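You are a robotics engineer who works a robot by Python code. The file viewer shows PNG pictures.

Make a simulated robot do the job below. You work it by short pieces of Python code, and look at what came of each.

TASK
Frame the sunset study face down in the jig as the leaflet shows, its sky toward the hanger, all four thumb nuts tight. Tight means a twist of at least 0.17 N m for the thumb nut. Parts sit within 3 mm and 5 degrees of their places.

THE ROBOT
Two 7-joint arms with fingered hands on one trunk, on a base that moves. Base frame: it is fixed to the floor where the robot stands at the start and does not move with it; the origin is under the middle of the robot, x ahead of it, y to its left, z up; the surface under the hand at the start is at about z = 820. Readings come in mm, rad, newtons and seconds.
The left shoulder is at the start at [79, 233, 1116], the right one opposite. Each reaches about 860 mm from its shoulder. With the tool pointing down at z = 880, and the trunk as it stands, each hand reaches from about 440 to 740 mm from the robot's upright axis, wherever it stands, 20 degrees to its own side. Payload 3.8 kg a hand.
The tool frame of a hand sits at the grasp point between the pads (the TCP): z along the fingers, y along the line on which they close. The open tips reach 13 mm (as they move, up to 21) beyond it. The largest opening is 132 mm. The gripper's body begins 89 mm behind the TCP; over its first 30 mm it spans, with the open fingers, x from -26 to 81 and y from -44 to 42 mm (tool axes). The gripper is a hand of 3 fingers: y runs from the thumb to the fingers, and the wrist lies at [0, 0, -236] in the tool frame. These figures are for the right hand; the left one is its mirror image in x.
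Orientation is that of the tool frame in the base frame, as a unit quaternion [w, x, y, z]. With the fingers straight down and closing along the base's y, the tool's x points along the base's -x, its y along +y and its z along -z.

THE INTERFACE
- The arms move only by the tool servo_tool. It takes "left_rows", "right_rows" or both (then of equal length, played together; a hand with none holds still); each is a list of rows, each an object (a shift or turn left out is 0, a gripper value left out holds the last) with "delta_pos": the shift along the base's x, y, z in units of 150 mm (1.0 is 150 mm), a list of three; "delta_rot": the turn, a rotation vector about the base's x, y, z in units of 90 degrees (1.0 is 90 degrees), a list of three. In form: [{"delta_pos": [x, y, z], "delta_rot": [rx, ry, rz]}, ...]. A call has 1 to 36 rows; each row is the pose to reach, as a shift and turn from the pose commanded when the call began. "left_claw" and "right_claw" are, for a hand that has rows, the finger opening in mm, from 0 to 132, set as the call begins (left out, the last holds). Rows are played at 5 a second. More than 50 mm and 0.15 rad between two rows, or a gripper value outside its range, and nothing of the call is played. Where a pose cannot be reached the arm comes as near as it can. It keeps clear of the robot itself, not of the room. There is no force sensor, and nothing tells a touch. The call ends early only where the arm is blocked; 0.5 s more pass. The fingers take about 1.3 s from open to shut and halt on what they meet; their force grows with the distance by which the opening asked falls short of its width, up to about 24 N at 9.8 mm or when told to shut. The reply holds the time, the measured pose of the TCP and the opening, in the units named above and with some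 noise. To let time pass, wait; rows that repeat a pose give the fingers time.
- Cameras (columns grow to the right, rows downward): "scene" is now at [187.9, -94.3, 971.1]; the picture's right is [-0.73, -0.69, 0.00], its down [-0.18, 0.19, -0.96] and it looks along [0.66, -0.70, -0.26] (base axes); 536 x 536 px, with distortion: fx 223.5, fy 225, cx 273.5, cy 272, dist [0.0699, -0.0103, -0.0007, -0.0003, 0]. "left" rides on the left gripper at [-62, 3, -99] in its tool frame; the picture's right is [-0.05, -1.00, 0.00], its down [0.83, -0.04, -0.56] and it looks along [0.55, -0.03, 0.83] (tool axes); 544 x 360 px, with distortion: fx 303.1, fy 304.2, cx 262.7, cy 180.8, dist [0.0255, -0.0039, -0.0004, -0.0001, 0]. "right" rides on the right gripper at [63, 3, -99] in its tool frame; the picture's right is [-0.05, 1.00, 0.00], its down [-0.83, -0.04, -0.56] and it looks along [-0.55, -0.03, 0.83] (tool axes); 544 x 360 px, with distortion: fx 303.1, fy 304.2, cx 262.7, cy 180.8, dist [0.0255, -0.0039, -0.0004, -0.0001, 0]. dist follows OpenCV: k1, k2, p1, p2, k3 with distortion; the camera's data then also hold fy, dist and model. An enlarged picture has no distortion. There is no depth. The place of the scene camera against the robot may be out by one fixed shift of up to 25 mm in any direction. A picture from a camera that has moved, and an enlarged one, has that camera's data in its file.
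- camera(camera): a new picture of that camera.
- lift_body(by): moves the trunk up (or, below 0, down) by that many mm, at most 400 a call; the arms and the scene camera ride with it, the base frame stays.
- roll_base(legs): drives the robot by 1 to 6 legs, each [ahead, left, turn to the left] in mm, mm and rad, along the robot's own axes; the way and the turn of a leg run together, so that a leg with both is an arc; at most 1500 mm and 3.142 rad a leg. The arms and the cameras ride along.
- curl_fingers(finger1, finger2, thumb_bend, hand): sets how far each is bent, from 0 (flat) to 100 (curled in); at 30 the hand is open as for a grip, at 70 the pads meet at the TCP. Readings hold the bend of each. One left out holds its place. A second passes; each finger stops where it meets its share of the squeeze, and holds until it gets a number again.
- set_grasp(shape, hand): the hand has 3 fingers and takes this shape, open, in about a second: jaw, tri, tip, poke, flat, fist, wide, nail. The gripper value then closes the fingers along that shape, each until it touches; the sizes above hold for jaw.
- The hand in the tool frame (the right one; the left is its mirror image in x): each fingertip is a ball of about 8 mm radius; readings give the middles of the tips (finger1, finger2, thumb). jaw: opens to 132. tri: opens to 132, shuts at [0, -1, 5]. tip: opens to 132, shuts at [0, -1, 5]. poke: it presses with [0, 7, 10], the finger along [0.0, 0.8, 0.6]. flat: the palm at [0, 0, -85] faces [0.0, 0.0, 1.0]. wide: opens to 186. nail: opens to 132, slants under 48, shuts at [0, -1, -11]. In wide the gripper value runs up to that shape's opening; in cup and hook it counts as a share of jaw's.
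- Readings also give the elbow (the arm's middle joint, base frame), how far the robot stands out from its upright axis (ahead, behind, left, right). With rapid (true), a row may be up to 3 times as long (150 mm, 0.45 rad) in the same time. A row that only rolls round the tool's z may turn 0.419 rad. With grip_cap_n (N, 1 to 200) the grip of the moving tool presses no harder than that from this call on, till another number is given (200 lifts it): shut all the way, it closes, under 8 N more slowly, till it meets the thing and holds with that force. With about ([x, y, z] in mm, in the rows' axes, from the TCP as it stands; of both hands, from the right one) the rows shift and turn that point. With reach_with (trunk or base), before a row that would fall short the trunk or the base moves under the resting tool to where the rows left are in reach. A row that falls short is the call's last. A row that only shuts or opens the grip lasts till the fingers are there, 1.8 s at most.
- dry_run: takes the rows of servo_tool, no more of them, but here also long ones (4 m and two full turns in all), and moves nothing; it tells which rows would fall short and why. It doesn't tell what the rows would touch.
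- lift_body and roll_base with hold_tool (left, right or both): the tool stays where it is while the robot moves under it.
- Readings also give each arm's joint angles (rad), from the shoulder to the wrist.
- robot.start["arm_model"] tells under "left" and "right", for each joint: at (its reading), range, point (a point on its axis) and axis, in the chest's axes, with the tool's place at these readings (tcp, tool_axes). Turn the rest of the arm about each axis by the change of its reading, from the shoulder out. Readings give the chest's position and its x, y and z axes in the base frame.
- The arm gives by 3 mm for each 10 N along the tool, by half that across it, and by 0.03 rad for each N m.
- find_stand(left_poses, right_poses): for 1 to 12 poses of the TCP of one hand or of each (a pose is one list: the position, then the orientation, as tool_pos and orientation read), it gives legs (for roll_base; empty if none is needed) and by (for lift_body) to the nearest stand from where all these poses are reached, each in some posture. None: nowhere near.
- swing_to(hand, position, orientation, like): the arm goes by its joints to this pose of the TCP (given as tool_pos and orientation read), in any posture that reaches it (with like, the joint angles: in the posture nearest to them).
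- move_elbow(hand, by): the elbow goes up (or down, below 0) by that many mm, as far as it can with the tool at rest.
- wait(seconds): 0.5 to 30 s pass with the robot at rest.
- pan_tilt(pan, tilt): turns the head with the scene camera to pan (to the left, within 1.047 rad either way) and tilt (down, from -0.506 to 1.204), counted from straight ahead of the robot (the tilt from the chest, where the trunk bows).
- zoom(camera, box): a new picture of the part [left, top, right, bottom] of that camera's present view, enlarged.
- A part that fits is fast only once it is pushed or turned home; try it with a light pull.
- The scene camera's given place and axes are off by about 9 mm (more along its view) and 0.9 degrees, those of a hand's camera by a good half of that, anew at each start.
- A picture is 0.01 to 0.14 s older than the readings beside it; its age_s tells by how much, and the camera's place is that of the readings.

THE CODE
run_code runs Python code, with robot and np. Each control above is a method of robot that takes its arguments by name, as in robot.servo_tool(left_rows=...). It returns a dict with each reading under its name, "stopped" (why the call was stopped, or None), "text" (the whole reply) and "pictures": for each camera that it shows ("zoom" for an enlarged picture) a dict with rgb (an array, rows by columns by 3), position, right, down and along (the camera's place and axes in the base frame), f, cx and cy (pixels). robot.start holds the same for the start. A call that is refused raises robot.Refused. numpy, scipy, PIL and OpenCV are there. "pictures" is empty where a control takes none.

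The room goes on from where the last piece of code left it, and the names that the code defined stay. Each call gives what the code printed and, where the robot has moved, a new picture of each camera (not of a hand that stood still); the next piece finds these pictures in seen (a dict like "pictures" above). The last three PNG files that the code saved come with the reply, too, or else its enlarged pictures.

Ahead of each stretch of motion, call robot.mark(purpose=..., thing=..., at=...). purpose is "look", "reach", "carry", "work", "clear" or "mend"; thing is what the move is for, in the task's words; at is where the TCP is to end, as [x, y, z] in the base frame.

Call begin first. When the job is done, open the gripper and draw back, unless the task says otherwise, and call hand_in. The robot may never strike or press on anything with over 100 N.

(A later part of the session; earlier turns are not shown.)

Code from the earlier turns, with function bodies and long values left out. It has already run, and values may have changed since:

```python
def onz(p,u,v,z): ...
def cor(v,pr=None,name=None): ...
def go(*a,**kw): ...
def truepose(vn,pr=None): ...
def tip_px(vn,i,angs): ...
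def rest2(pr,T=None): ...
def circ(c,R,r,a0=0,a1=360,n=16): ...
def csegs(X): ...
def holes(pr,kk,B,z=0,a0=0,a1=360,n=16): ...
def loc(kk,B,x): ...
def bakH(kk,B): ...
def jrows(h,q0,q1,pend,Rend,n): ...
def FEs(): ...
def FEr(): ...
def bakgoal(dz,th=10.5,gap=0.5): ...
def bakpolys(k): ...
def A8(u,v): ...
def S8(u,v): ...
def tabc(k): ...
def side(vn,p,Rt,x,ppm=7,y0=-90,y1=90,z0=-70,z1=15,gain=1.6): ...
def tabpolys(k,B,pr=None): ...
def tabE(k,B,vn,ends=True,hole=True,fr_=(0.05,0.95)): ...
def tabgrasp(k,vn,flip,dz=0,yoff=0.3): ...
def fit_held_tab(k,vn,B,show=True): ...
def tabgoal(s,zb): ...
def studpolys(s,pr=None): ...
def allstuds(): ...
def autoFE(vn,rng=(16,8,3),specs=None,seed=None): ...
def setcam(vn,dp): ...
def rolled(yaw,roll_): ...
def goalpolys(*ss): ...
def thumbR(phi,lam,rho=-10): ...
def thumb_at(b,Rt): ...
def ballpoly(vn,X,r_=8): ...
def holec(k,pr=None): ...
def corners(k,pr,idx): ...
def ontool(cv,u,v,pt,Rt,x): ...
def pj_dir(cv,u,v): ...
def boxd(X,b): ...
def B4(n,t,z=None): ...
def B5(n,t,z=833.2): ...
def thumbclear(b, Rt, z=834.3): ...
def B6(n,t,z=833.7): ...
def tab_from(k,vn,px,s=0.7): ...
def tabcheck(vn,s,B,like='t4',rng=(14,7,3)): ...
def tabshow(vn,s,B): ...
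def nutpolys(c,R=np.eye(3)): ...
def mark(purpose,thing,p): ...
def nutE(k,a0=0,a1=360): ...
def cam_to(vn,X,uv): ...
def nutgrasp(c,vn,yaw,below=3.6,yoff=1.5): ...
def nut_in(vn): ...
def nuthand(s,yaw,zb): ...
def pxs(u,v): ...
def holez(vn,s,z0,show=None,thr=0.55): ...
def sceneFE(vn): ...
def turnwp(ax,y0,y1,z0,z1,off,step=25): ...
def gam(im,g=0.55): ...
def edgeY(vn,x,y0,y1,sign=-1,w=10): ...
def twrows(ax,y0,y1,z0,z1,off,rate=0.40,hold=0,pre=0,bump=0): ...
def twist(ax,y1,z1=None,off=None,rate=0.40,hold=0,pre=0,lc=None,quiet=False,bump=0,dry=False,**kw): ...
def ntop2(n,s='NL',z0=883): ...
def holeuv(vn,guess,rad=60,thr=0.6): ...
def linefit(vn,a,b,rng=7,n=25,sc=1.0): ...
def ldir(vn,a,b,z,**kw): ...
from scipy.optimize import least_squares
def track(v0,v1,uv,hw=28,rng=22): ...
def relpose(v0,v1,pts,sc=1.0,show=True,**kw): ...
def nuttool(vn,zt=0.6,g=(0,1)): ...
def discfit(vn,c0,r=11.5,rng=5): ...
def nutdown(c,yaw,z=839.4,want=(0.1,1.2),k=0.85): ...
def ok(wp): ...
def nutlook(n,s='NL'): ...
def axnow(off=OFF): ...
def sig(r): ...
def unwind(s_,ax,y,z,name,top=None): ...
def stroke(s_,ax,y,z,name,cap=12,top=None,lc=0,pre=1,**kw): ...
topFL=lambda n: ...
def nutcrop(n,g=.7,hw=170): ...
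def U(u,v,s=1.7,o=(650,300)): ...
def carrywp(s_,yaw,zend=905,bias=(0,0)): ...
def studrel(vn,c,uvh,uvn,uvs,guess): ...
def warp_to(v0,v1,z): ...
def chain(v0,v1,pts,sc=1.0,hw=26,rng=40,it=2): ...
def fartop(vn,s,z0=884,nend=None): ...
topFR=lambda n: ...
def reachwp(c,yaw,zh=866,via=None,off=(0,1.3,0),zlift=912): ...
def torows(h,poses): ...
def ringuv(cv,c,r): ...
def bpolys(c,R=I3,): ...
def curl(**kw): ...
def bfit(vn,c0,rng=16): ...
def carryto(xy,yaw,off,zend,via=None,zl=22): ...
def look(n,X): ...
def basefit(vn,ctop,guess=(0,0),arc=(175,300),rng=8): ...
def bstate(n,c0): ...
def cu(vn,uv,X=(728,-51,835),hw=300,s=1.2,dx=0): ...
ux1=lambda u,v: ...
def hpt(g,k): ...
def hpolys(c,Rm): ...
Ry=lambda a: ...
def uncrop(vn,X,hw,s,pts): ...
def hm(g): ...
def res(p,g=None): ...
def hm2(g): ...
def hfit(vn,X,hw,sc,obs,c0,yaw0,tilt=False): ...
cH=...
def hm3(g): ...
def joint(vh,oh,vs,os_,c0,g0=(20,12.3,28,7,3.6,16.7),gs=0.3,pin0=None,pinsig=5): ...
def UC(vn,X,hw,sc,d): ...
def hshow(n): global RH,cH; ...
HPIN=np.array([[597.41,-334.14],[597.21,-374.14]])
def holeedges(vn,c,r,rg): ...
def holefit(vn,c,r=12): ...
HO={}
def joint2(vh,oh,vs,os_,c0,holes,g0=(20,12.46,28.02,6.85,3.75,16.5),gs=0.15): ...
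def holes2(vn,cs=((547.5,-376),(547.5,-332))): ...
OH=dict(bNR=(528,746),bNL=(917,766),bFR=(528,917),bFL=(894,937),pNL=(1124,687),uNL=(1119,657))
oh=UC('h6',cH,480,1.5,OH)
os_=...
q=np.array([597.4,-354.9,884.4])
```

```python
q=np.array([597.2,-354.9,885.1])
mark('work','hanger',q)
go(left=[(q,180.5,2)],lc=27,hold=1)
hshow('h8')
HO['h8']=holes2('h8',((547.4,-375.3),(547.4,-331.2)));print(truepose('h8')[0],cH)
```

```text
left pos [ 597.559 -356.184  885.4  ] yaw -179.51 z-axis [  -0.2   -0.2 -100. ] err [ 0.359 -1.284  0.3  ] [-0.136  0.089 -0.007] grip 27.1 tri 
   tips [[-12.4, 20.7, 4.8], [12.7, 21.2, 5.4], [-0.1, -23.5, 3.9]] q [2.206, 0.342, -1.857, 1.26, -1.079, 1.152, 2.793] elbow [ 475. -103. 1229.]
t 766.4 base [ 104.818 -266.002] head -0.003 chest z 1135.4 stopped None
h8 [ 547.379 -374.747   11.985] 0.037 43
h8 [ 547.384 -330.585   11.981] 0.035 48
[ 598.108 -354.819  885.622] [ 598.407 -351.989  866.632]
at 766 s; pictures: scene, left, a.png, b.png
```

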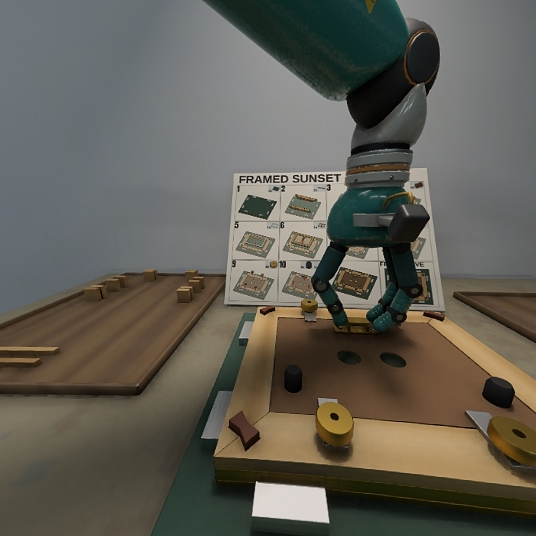

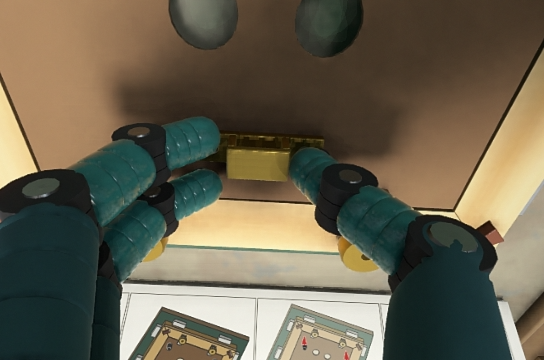

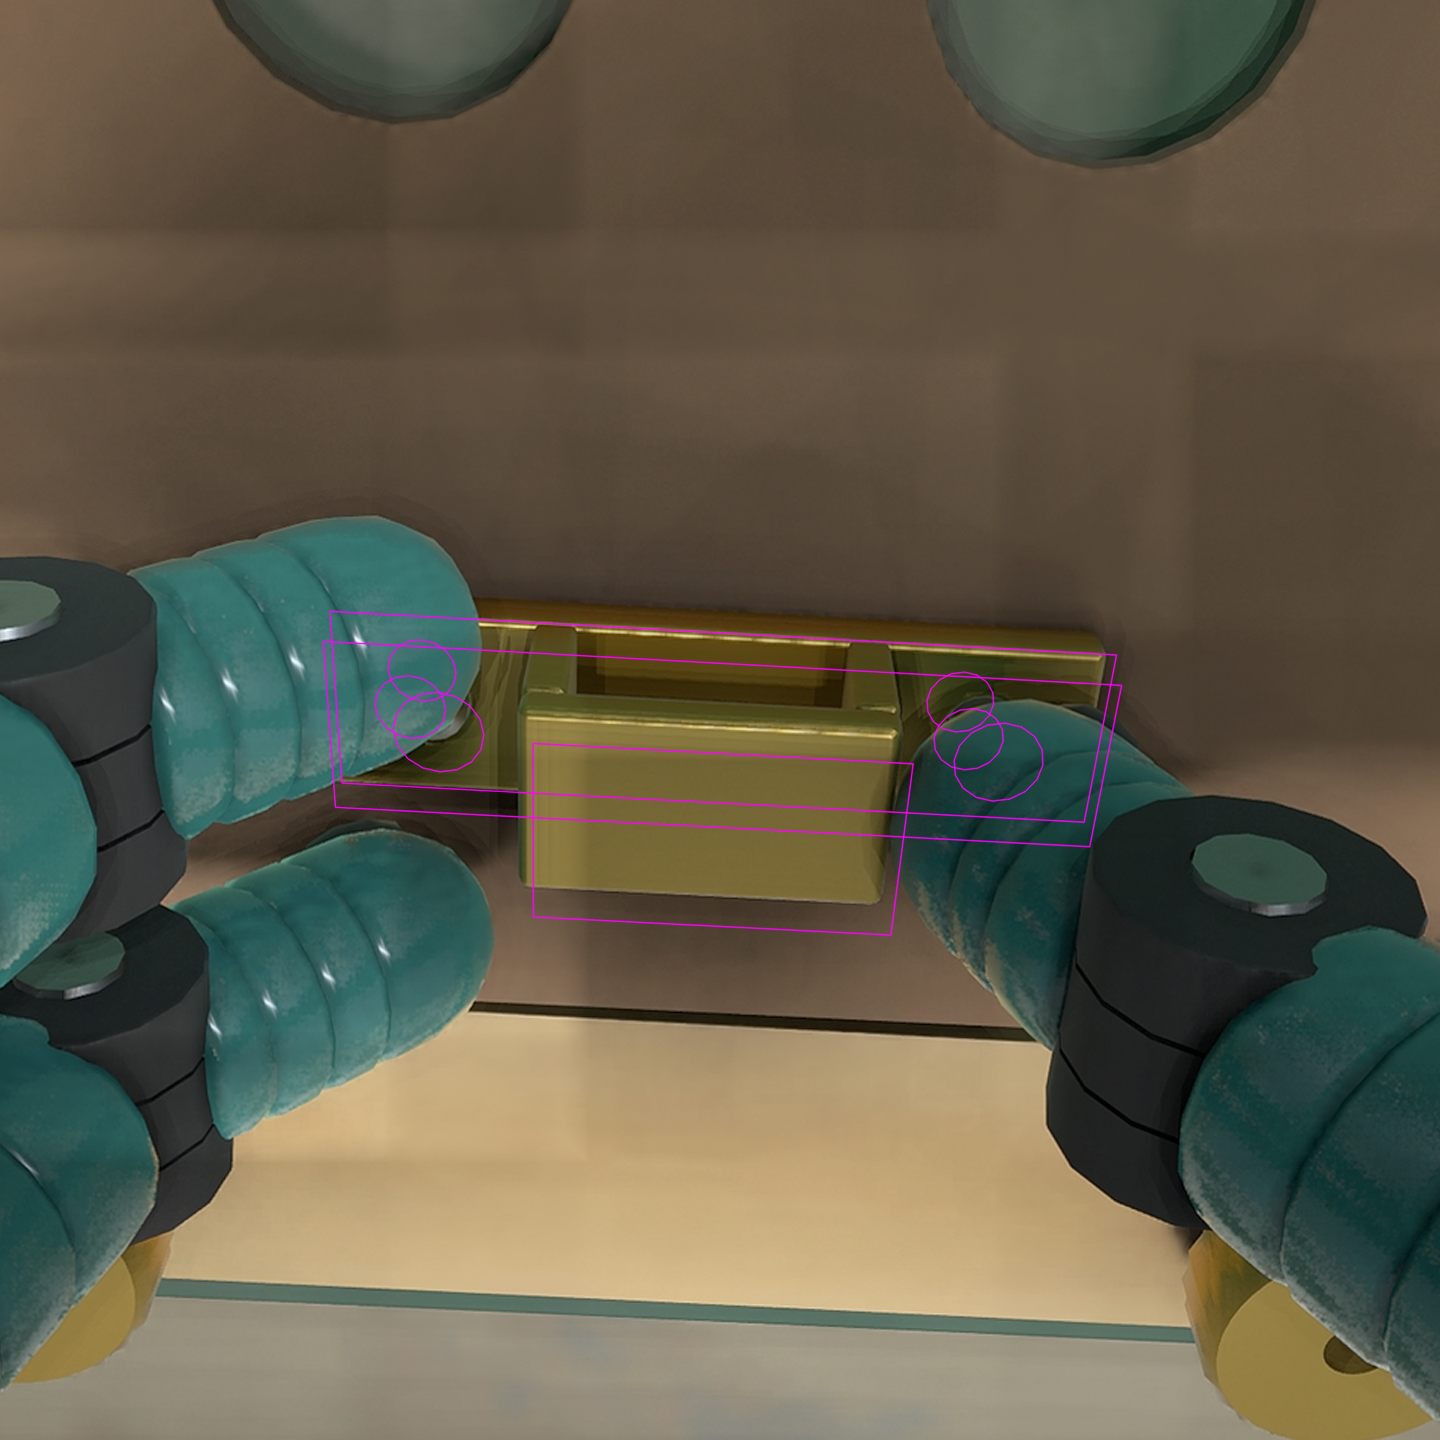

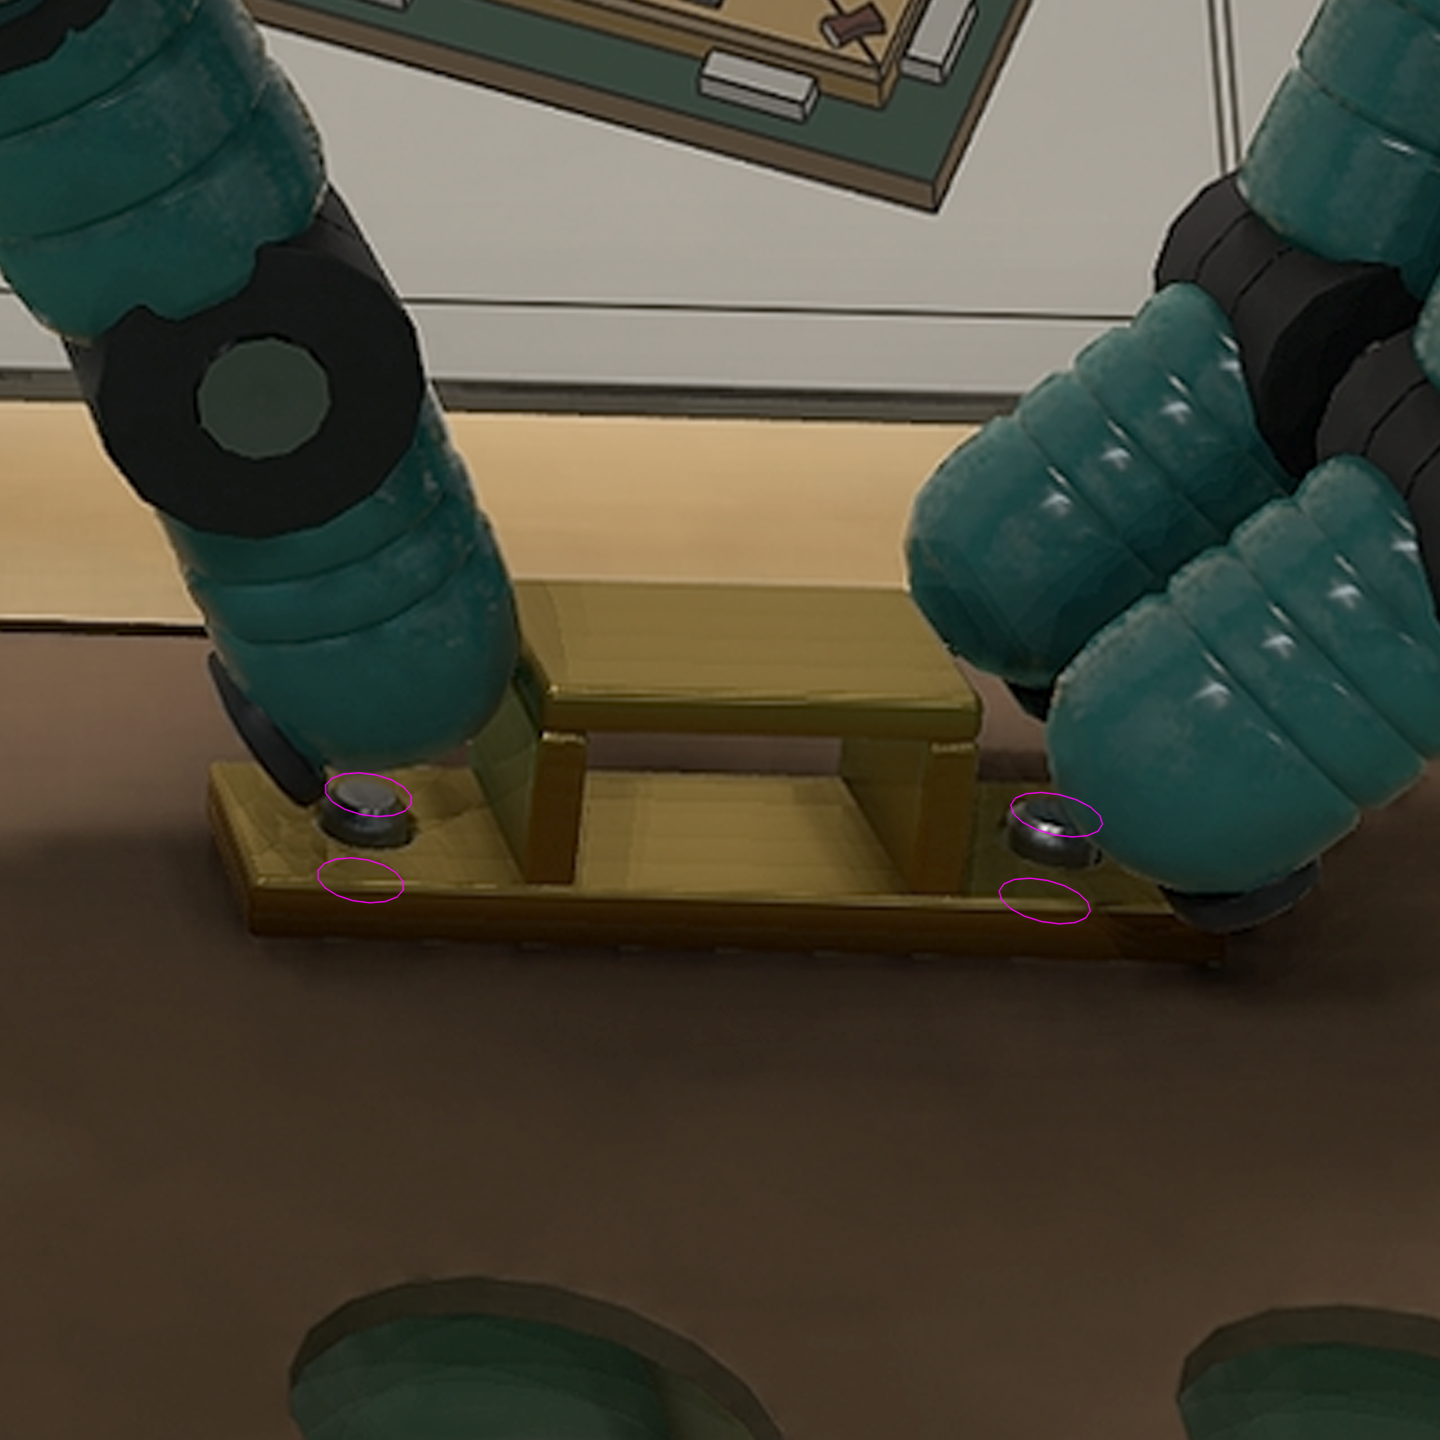

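```python
oh=UC('h8',cH,480,1.5,dict(bNR=(521,717),bNL=(900,734),bFR=(521,886),bFL=(879,904),pNL=(1106,659),uNL=(1102,631)))
os_=UC('h8s',np.r_[HPIN.mean(0),875],200,3.6,dict(pNL=(253,882),uNL=(250,937),pFL=(211,764),uNR=(1224,967),bNL=(544,691),bNR=(982,702),pinL=(368,795),pinR=(1056,814)))
p8,R8=joint2('h8',oh,'h8s',os_,cH-[0,0,3],HO['h8'])
q=np.array([596.7,-355.2,885.1])
mark('work','hanger',q-[0,0,3.5])
go(left=[(q,180.5,2)],lc=0,hold=3,grip_cap_n=12)
hshow('h9')
HO['h9']=holes2('h9',((547.4,-375.3),(547.4,-331.2)));print(truepose('h9')[0],cH)
```

```text
hanger [ 597.97 -354.36  863.07    0.26    0.32    1.55] pins [ 597.27 -354.14   -0.01] cam [-1.59 -0.32  0.15] geo [12.39 28.02  6.77  3.78 16.5 ]
res [-0.4 -0.8  0.3  0.4  0.6  0.3  0.3  0.2  0.5 -0.9 -1.4  0.8 -0.1 -0.1  0.   0.1  0.4 -0.9 -0.2 -0.  -0.9  0.6  0.2 -0.   0.2 -0.1  0.2  0.3  0.1
  0.1 -0.1 -0.2 -1.1 -0.2  0.1 -0.5  0.  -0.5  0.2  0.   0.1  0.5 -0.1  0.   0.3]
need [-0.7   0.22 -0.28] +- [0.19 0.09 0.28]
TCP [ 598.02 -356.42  885.33] in tool [ 0.06 -2.13 22.26]
left pos [ 597.665 -355.921  884.6  ] yaw -179.51 z-axis [  -0.2   -0.2 -100. ] err [ 0.965 -0.721 -0.5  ] [-0.136  0.089 -0.007] grip 20.4 tri 
   tips [[-11.7, 17.4, 5.0], [12.2, 16.4, 5.1], [-0.1, -19.0, 4.3]] q [2.208, 0.342, -1.857, 1.265, -1.079, 1.152, 2.796] elbow [ 475. -101. 1229.]
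t 767.8 base [ 104.818 -266.002] head -0.003 chest z 1135.4 stopped None
h9 [ 547.858 -376.786   12.021] 0.029 44
h9 [ 548.05  -332.495   12.017] 0.042 50
[ 597.834 -355.663  886.122] [ 598.161 -352.793  867.138]
at 768 s; pictures: scene, left, a.png, b.png
```

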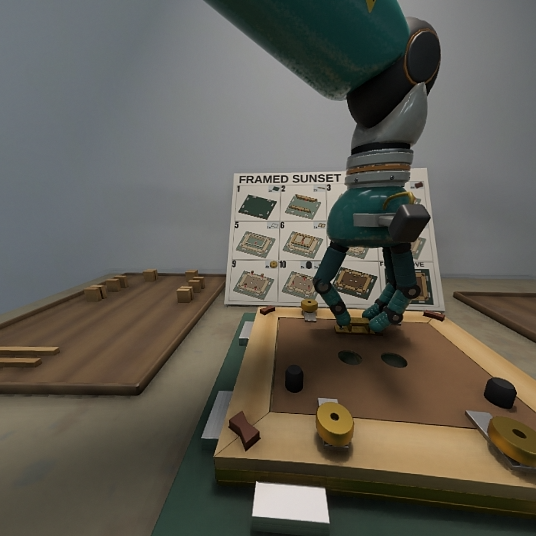

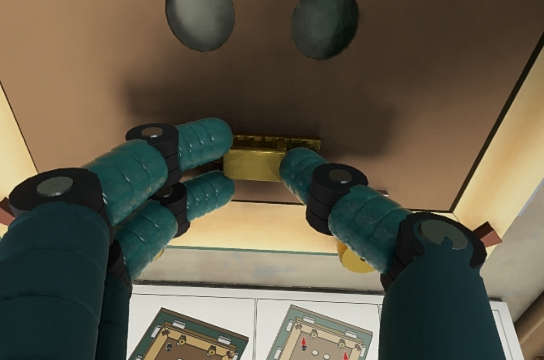

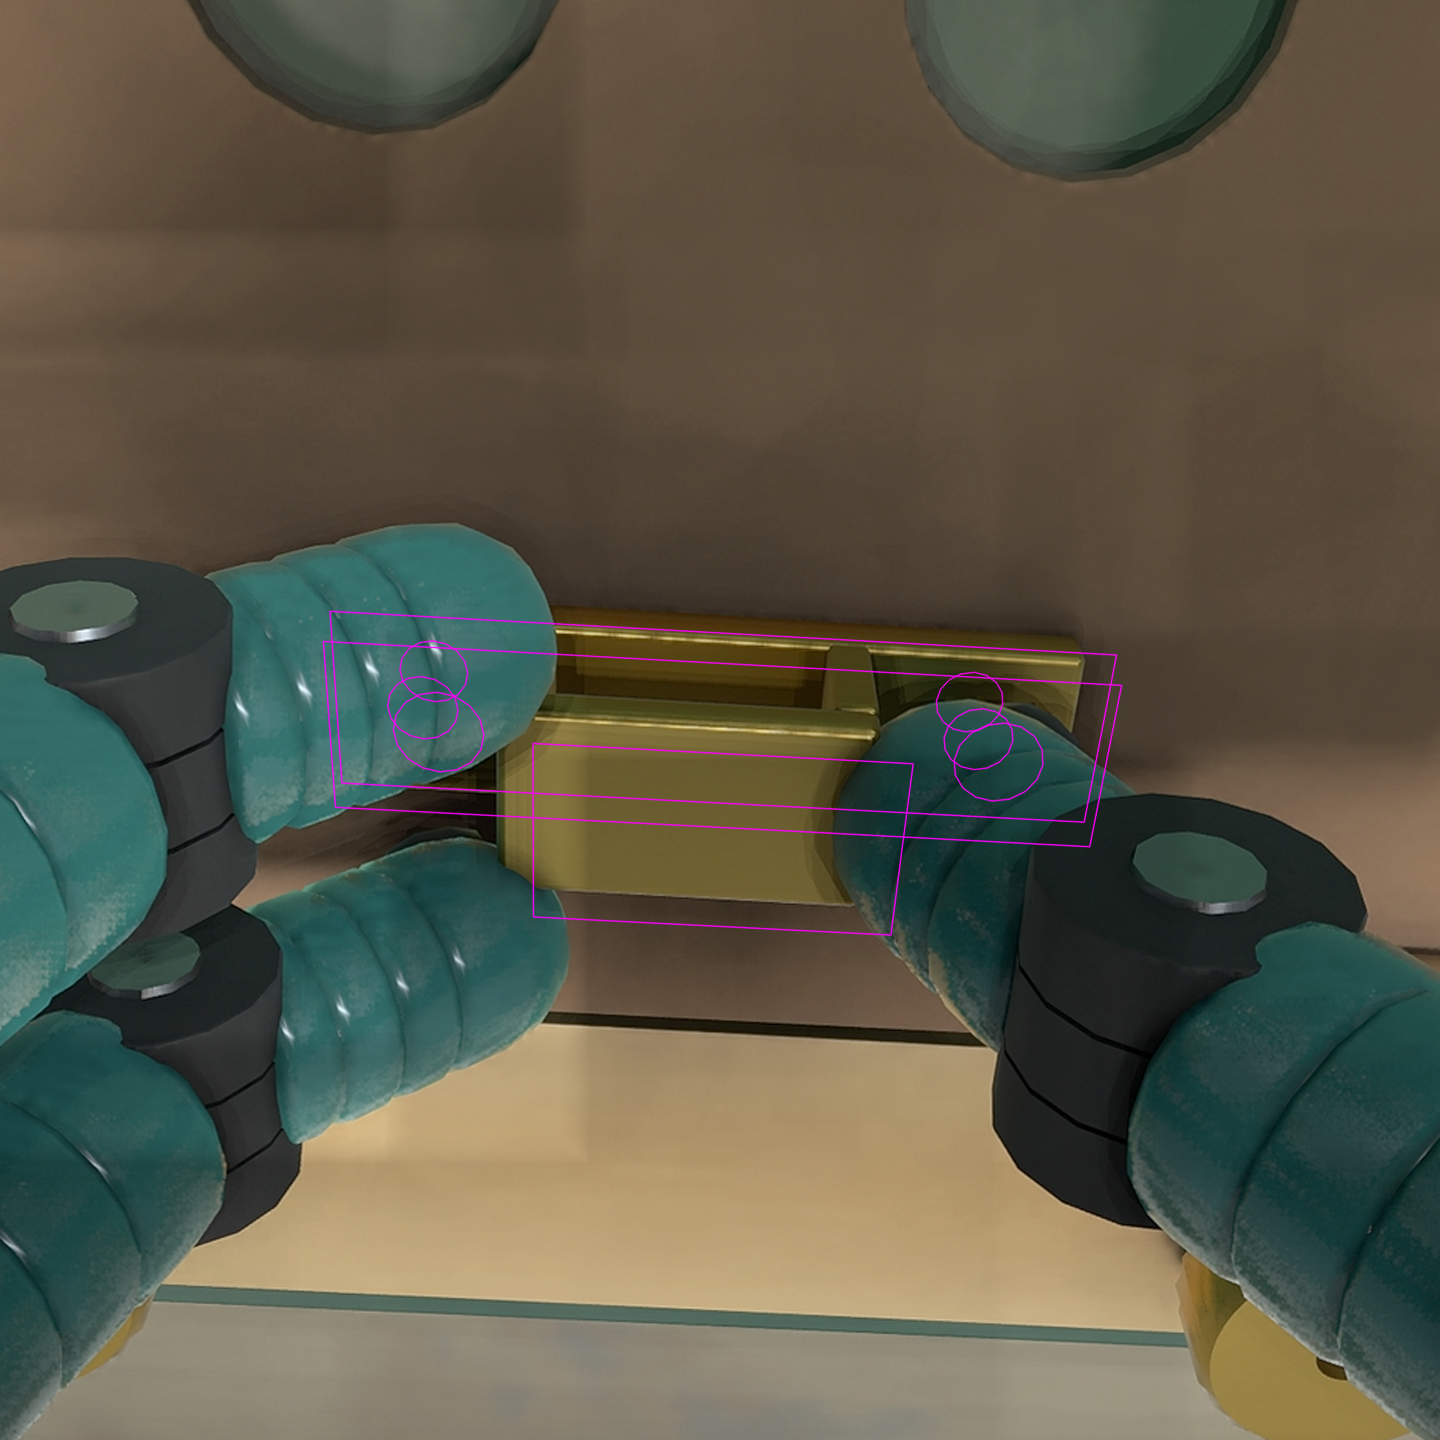

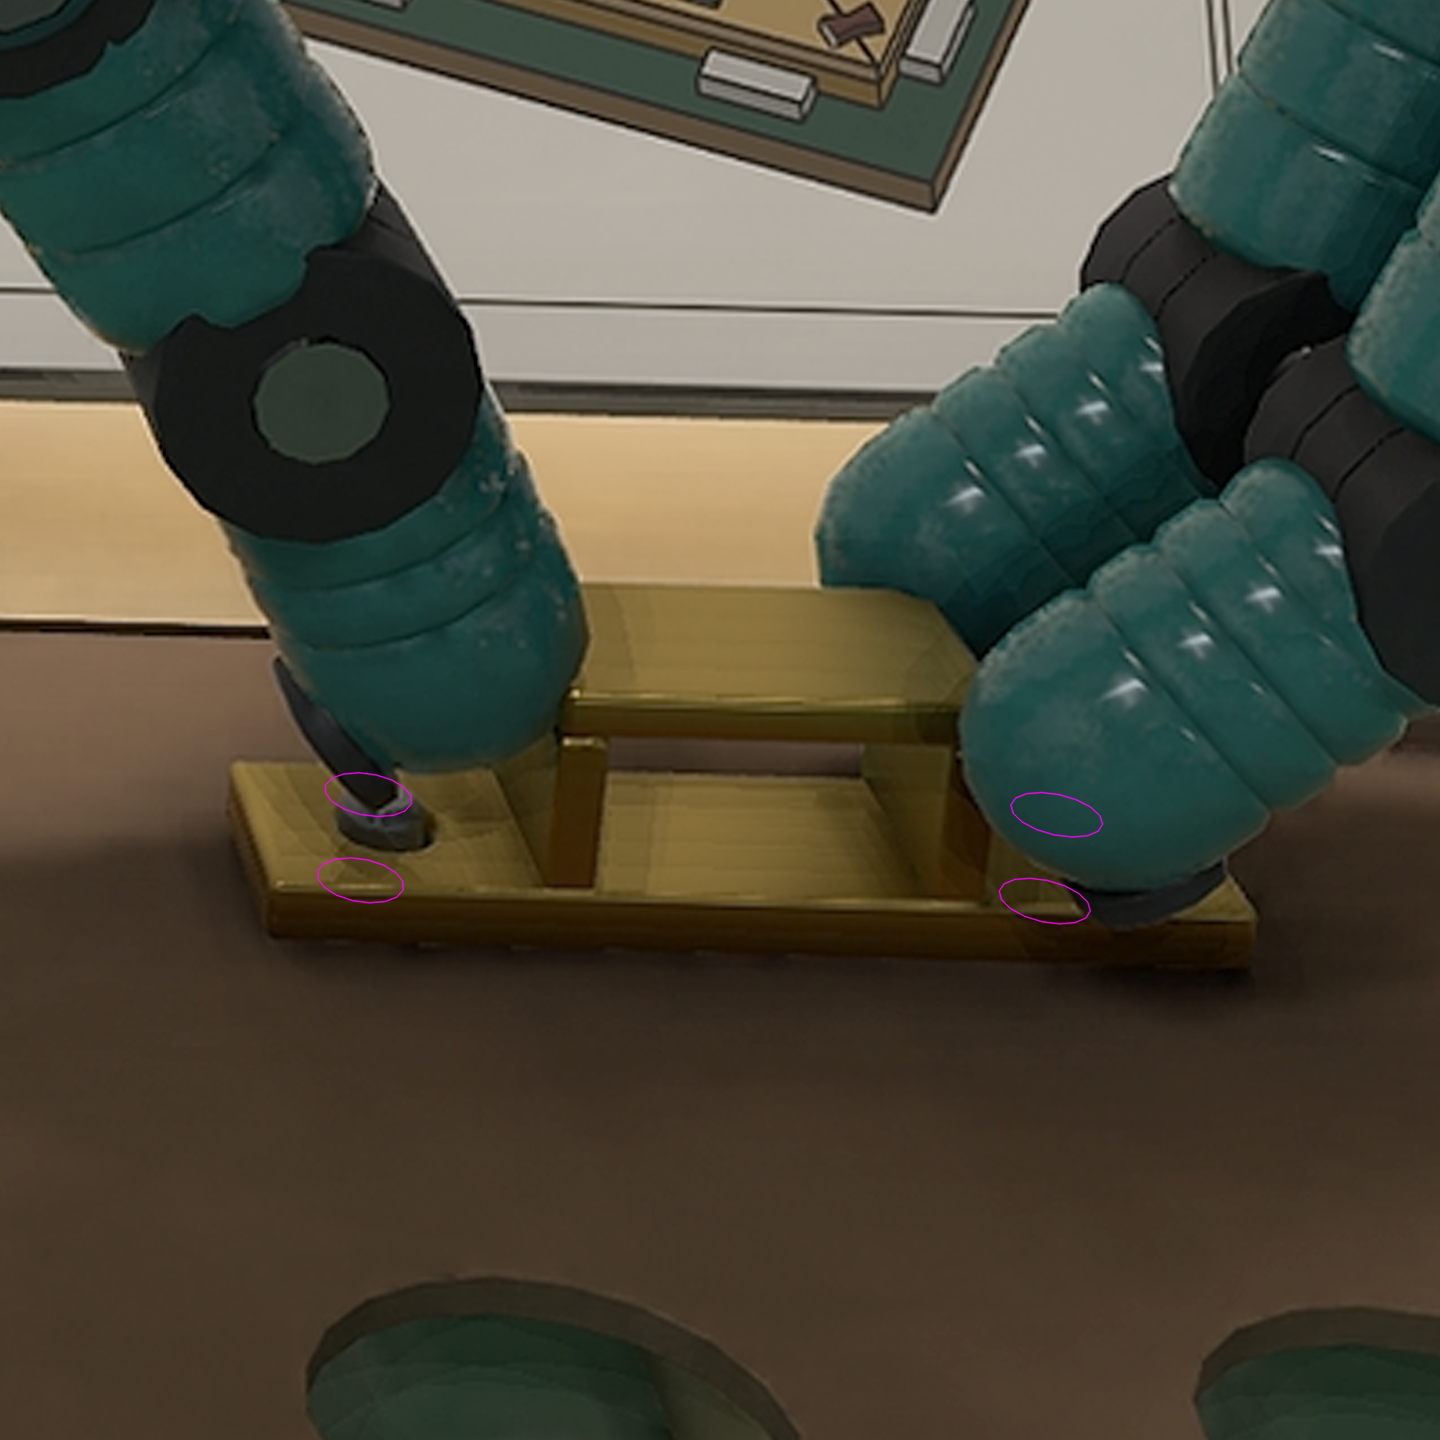

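```python
q=np.array([596.7,-354.8,885.1])
go(left=[(q-[0,0,4],180.5,1.4)],hold=3)
hshow('h10')
HO['h10']=holes2('h10',((547.4,-376.3),(547.4,-332.2)));print(truepose('h10')[0],cH)
```

```text
left pos [ 596.721 -355.237  884.2  ] yaw -179.51 z-axis [  -0.2   -0.2 -100. ] err [ 0.021 -0.437  3.1  ] [-0.136  0.089 -0.007] grip 20.6 tri 
   tips [[-12.2, 16.3, 4.1], [12.1, 15.6, 4.6], [-0.1, -19.0, 4.3]] q [2.206, 0.34, -1.859, 1.264, -1.082, 1.147, 2.798] elbow [ 479. -103. 1228.]
t 769.5 base [ 104.818 -266.002] head -0.003 chest z 1135.4 stopped None
h10 [ 547.379 -376.425   11.94 ] 0.032 43
h10 [ 547.496 -332.469   11.928] 0.026 49
[ 597.73 -355.26  883.9 ] [ 598.103 -352.413  864.914]
at 770 s; pictures: scene, a.png, b.png
```

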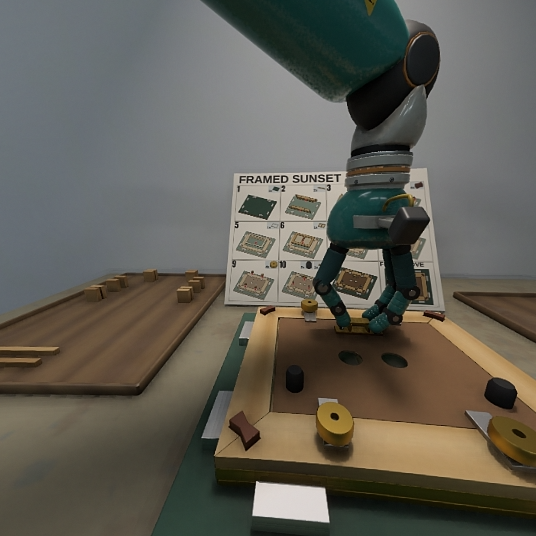

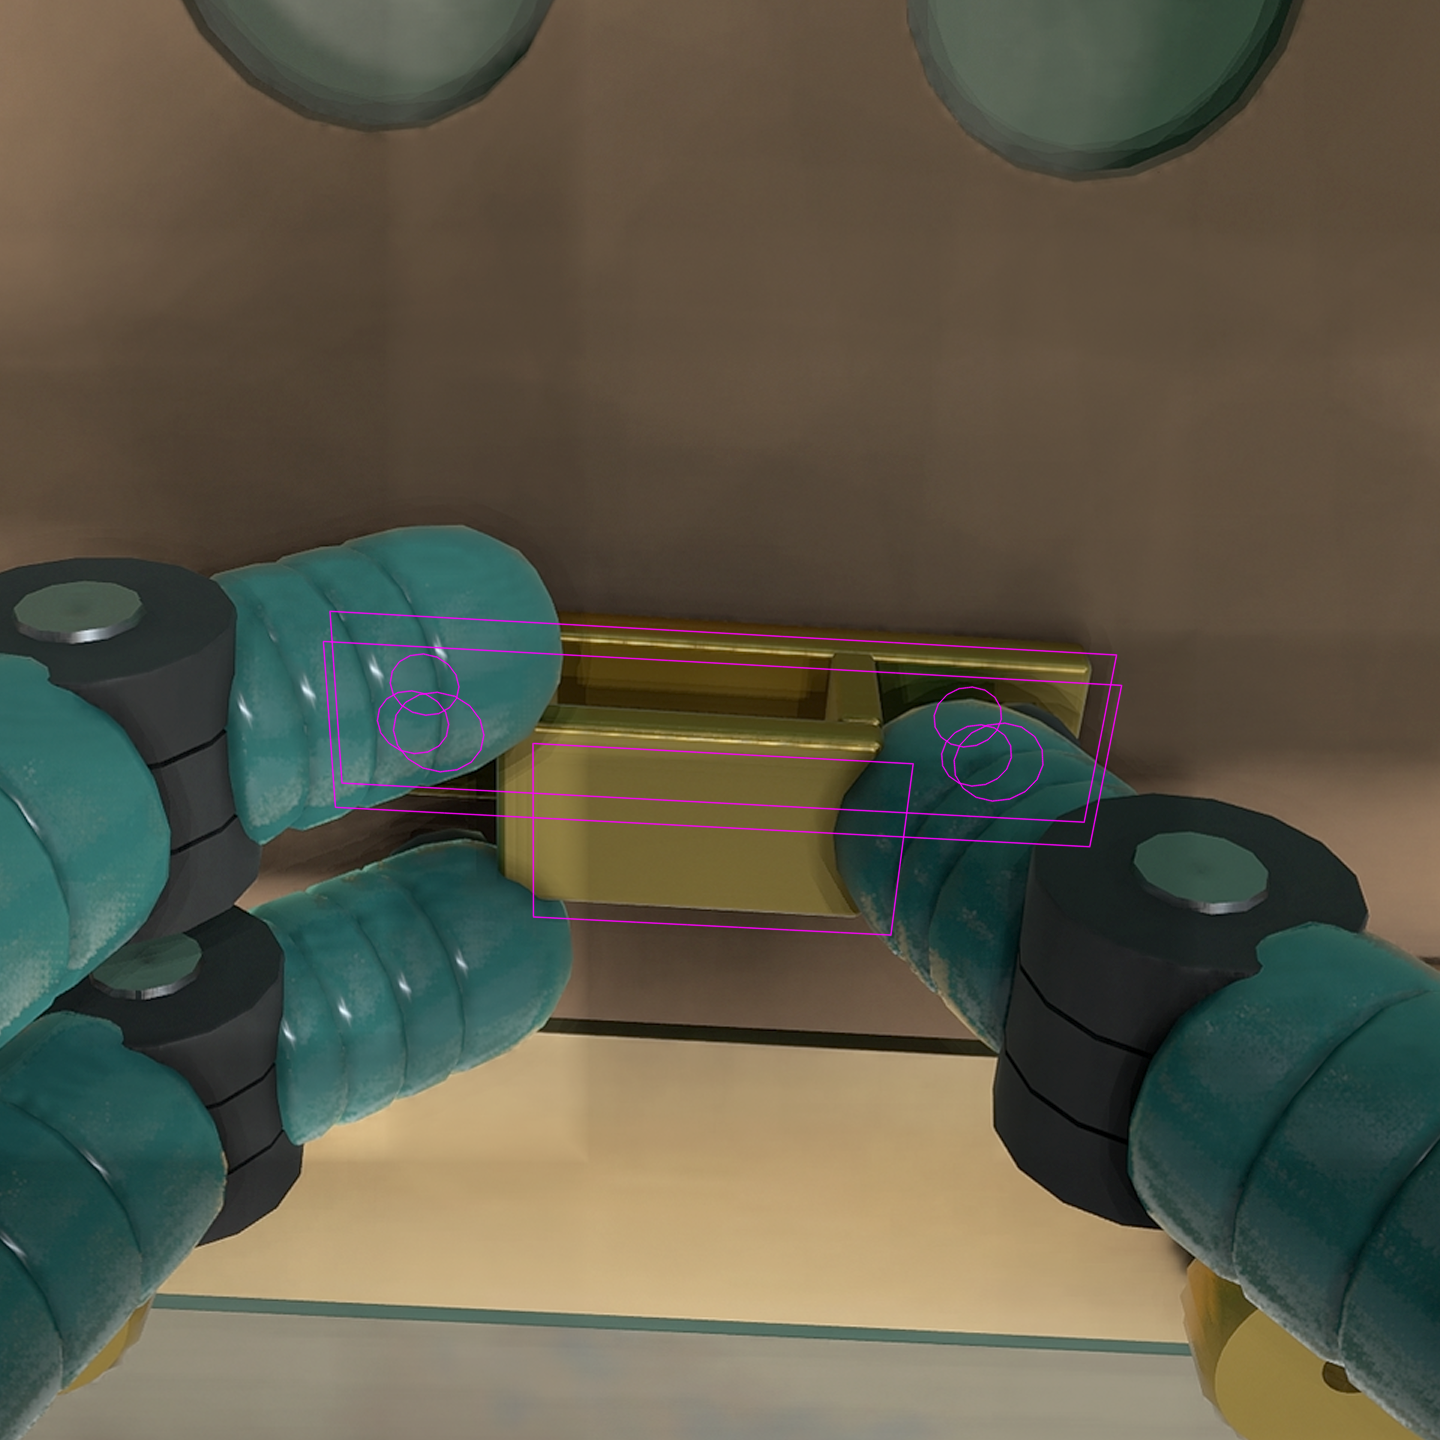

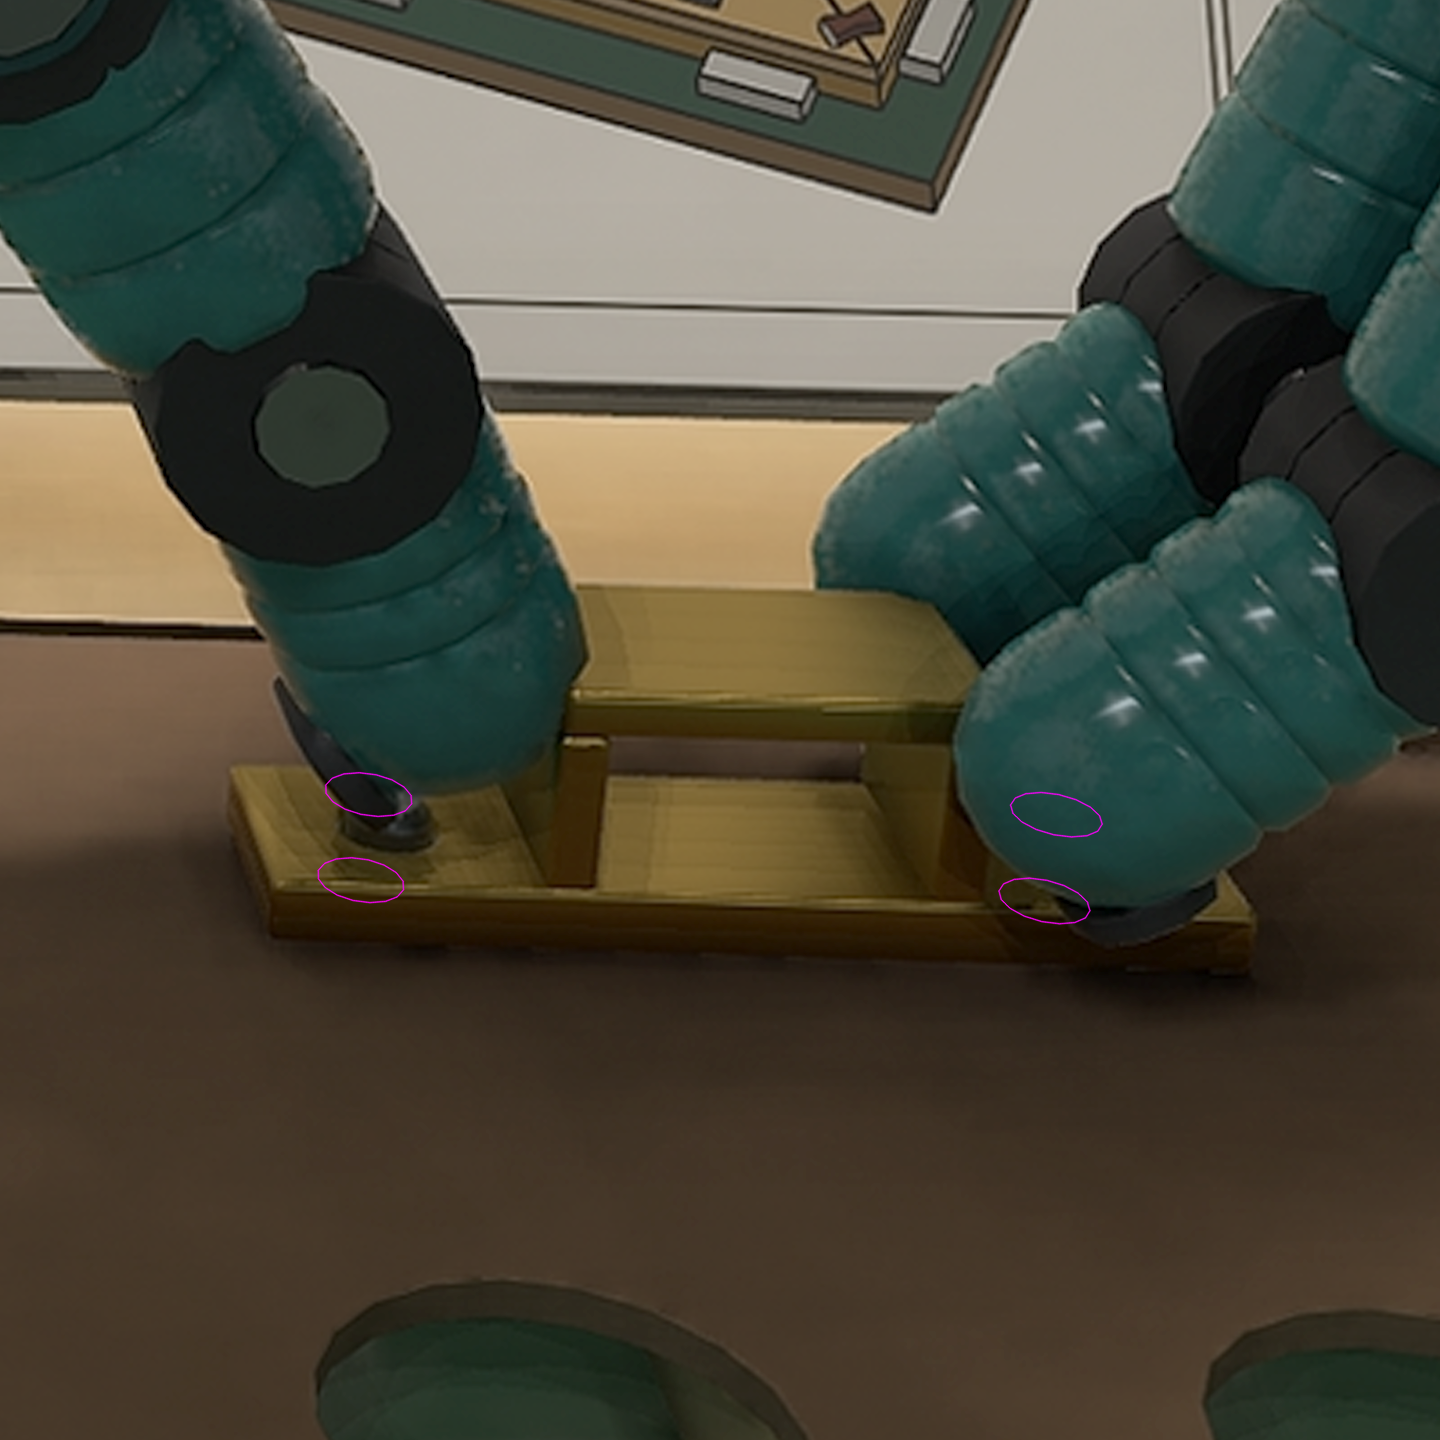

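```python
go(left=[(q+[0,0,1.5],180.5,1.8)],hold=1)
hshow('h11')
HO['h11']=holes2('h11',((547.4,-376.3),(547.4,-332.2)));print(truepose('h11')[0],cH)
```

```text
left pos [ 596.093 -353.765  886.   ] yaw -179.51 z-axis [  -0.2   -0.  -100. ] err [-0.607  1.035 -0.6  ] [-0.023  0.112 -0.007] grip 19.9 tri 
   tips [[-12.3, 15.7, 5.4], [12.1, 15.7, 5.0], [0.6, -17.9, 3.9]] q [2.211, 0.346, -1.857, 1.271, -1.079, 1.152, 2.8] elbow [ 475. -105. 1232.]
t 770.8 base [ 104.818 -266.002] head -0.003 chest z 1135.4 stopped None
h11 [ 546.384 -374.846   11.99 ] 0.042 43
h11 [ 546.706 -330.665   11.991] 0.034 50
[ 596.743 -353.499  887.084] [ 597.063 -350.611  868.104]
at 771 s; pictures: scene, a.png, b.png
```

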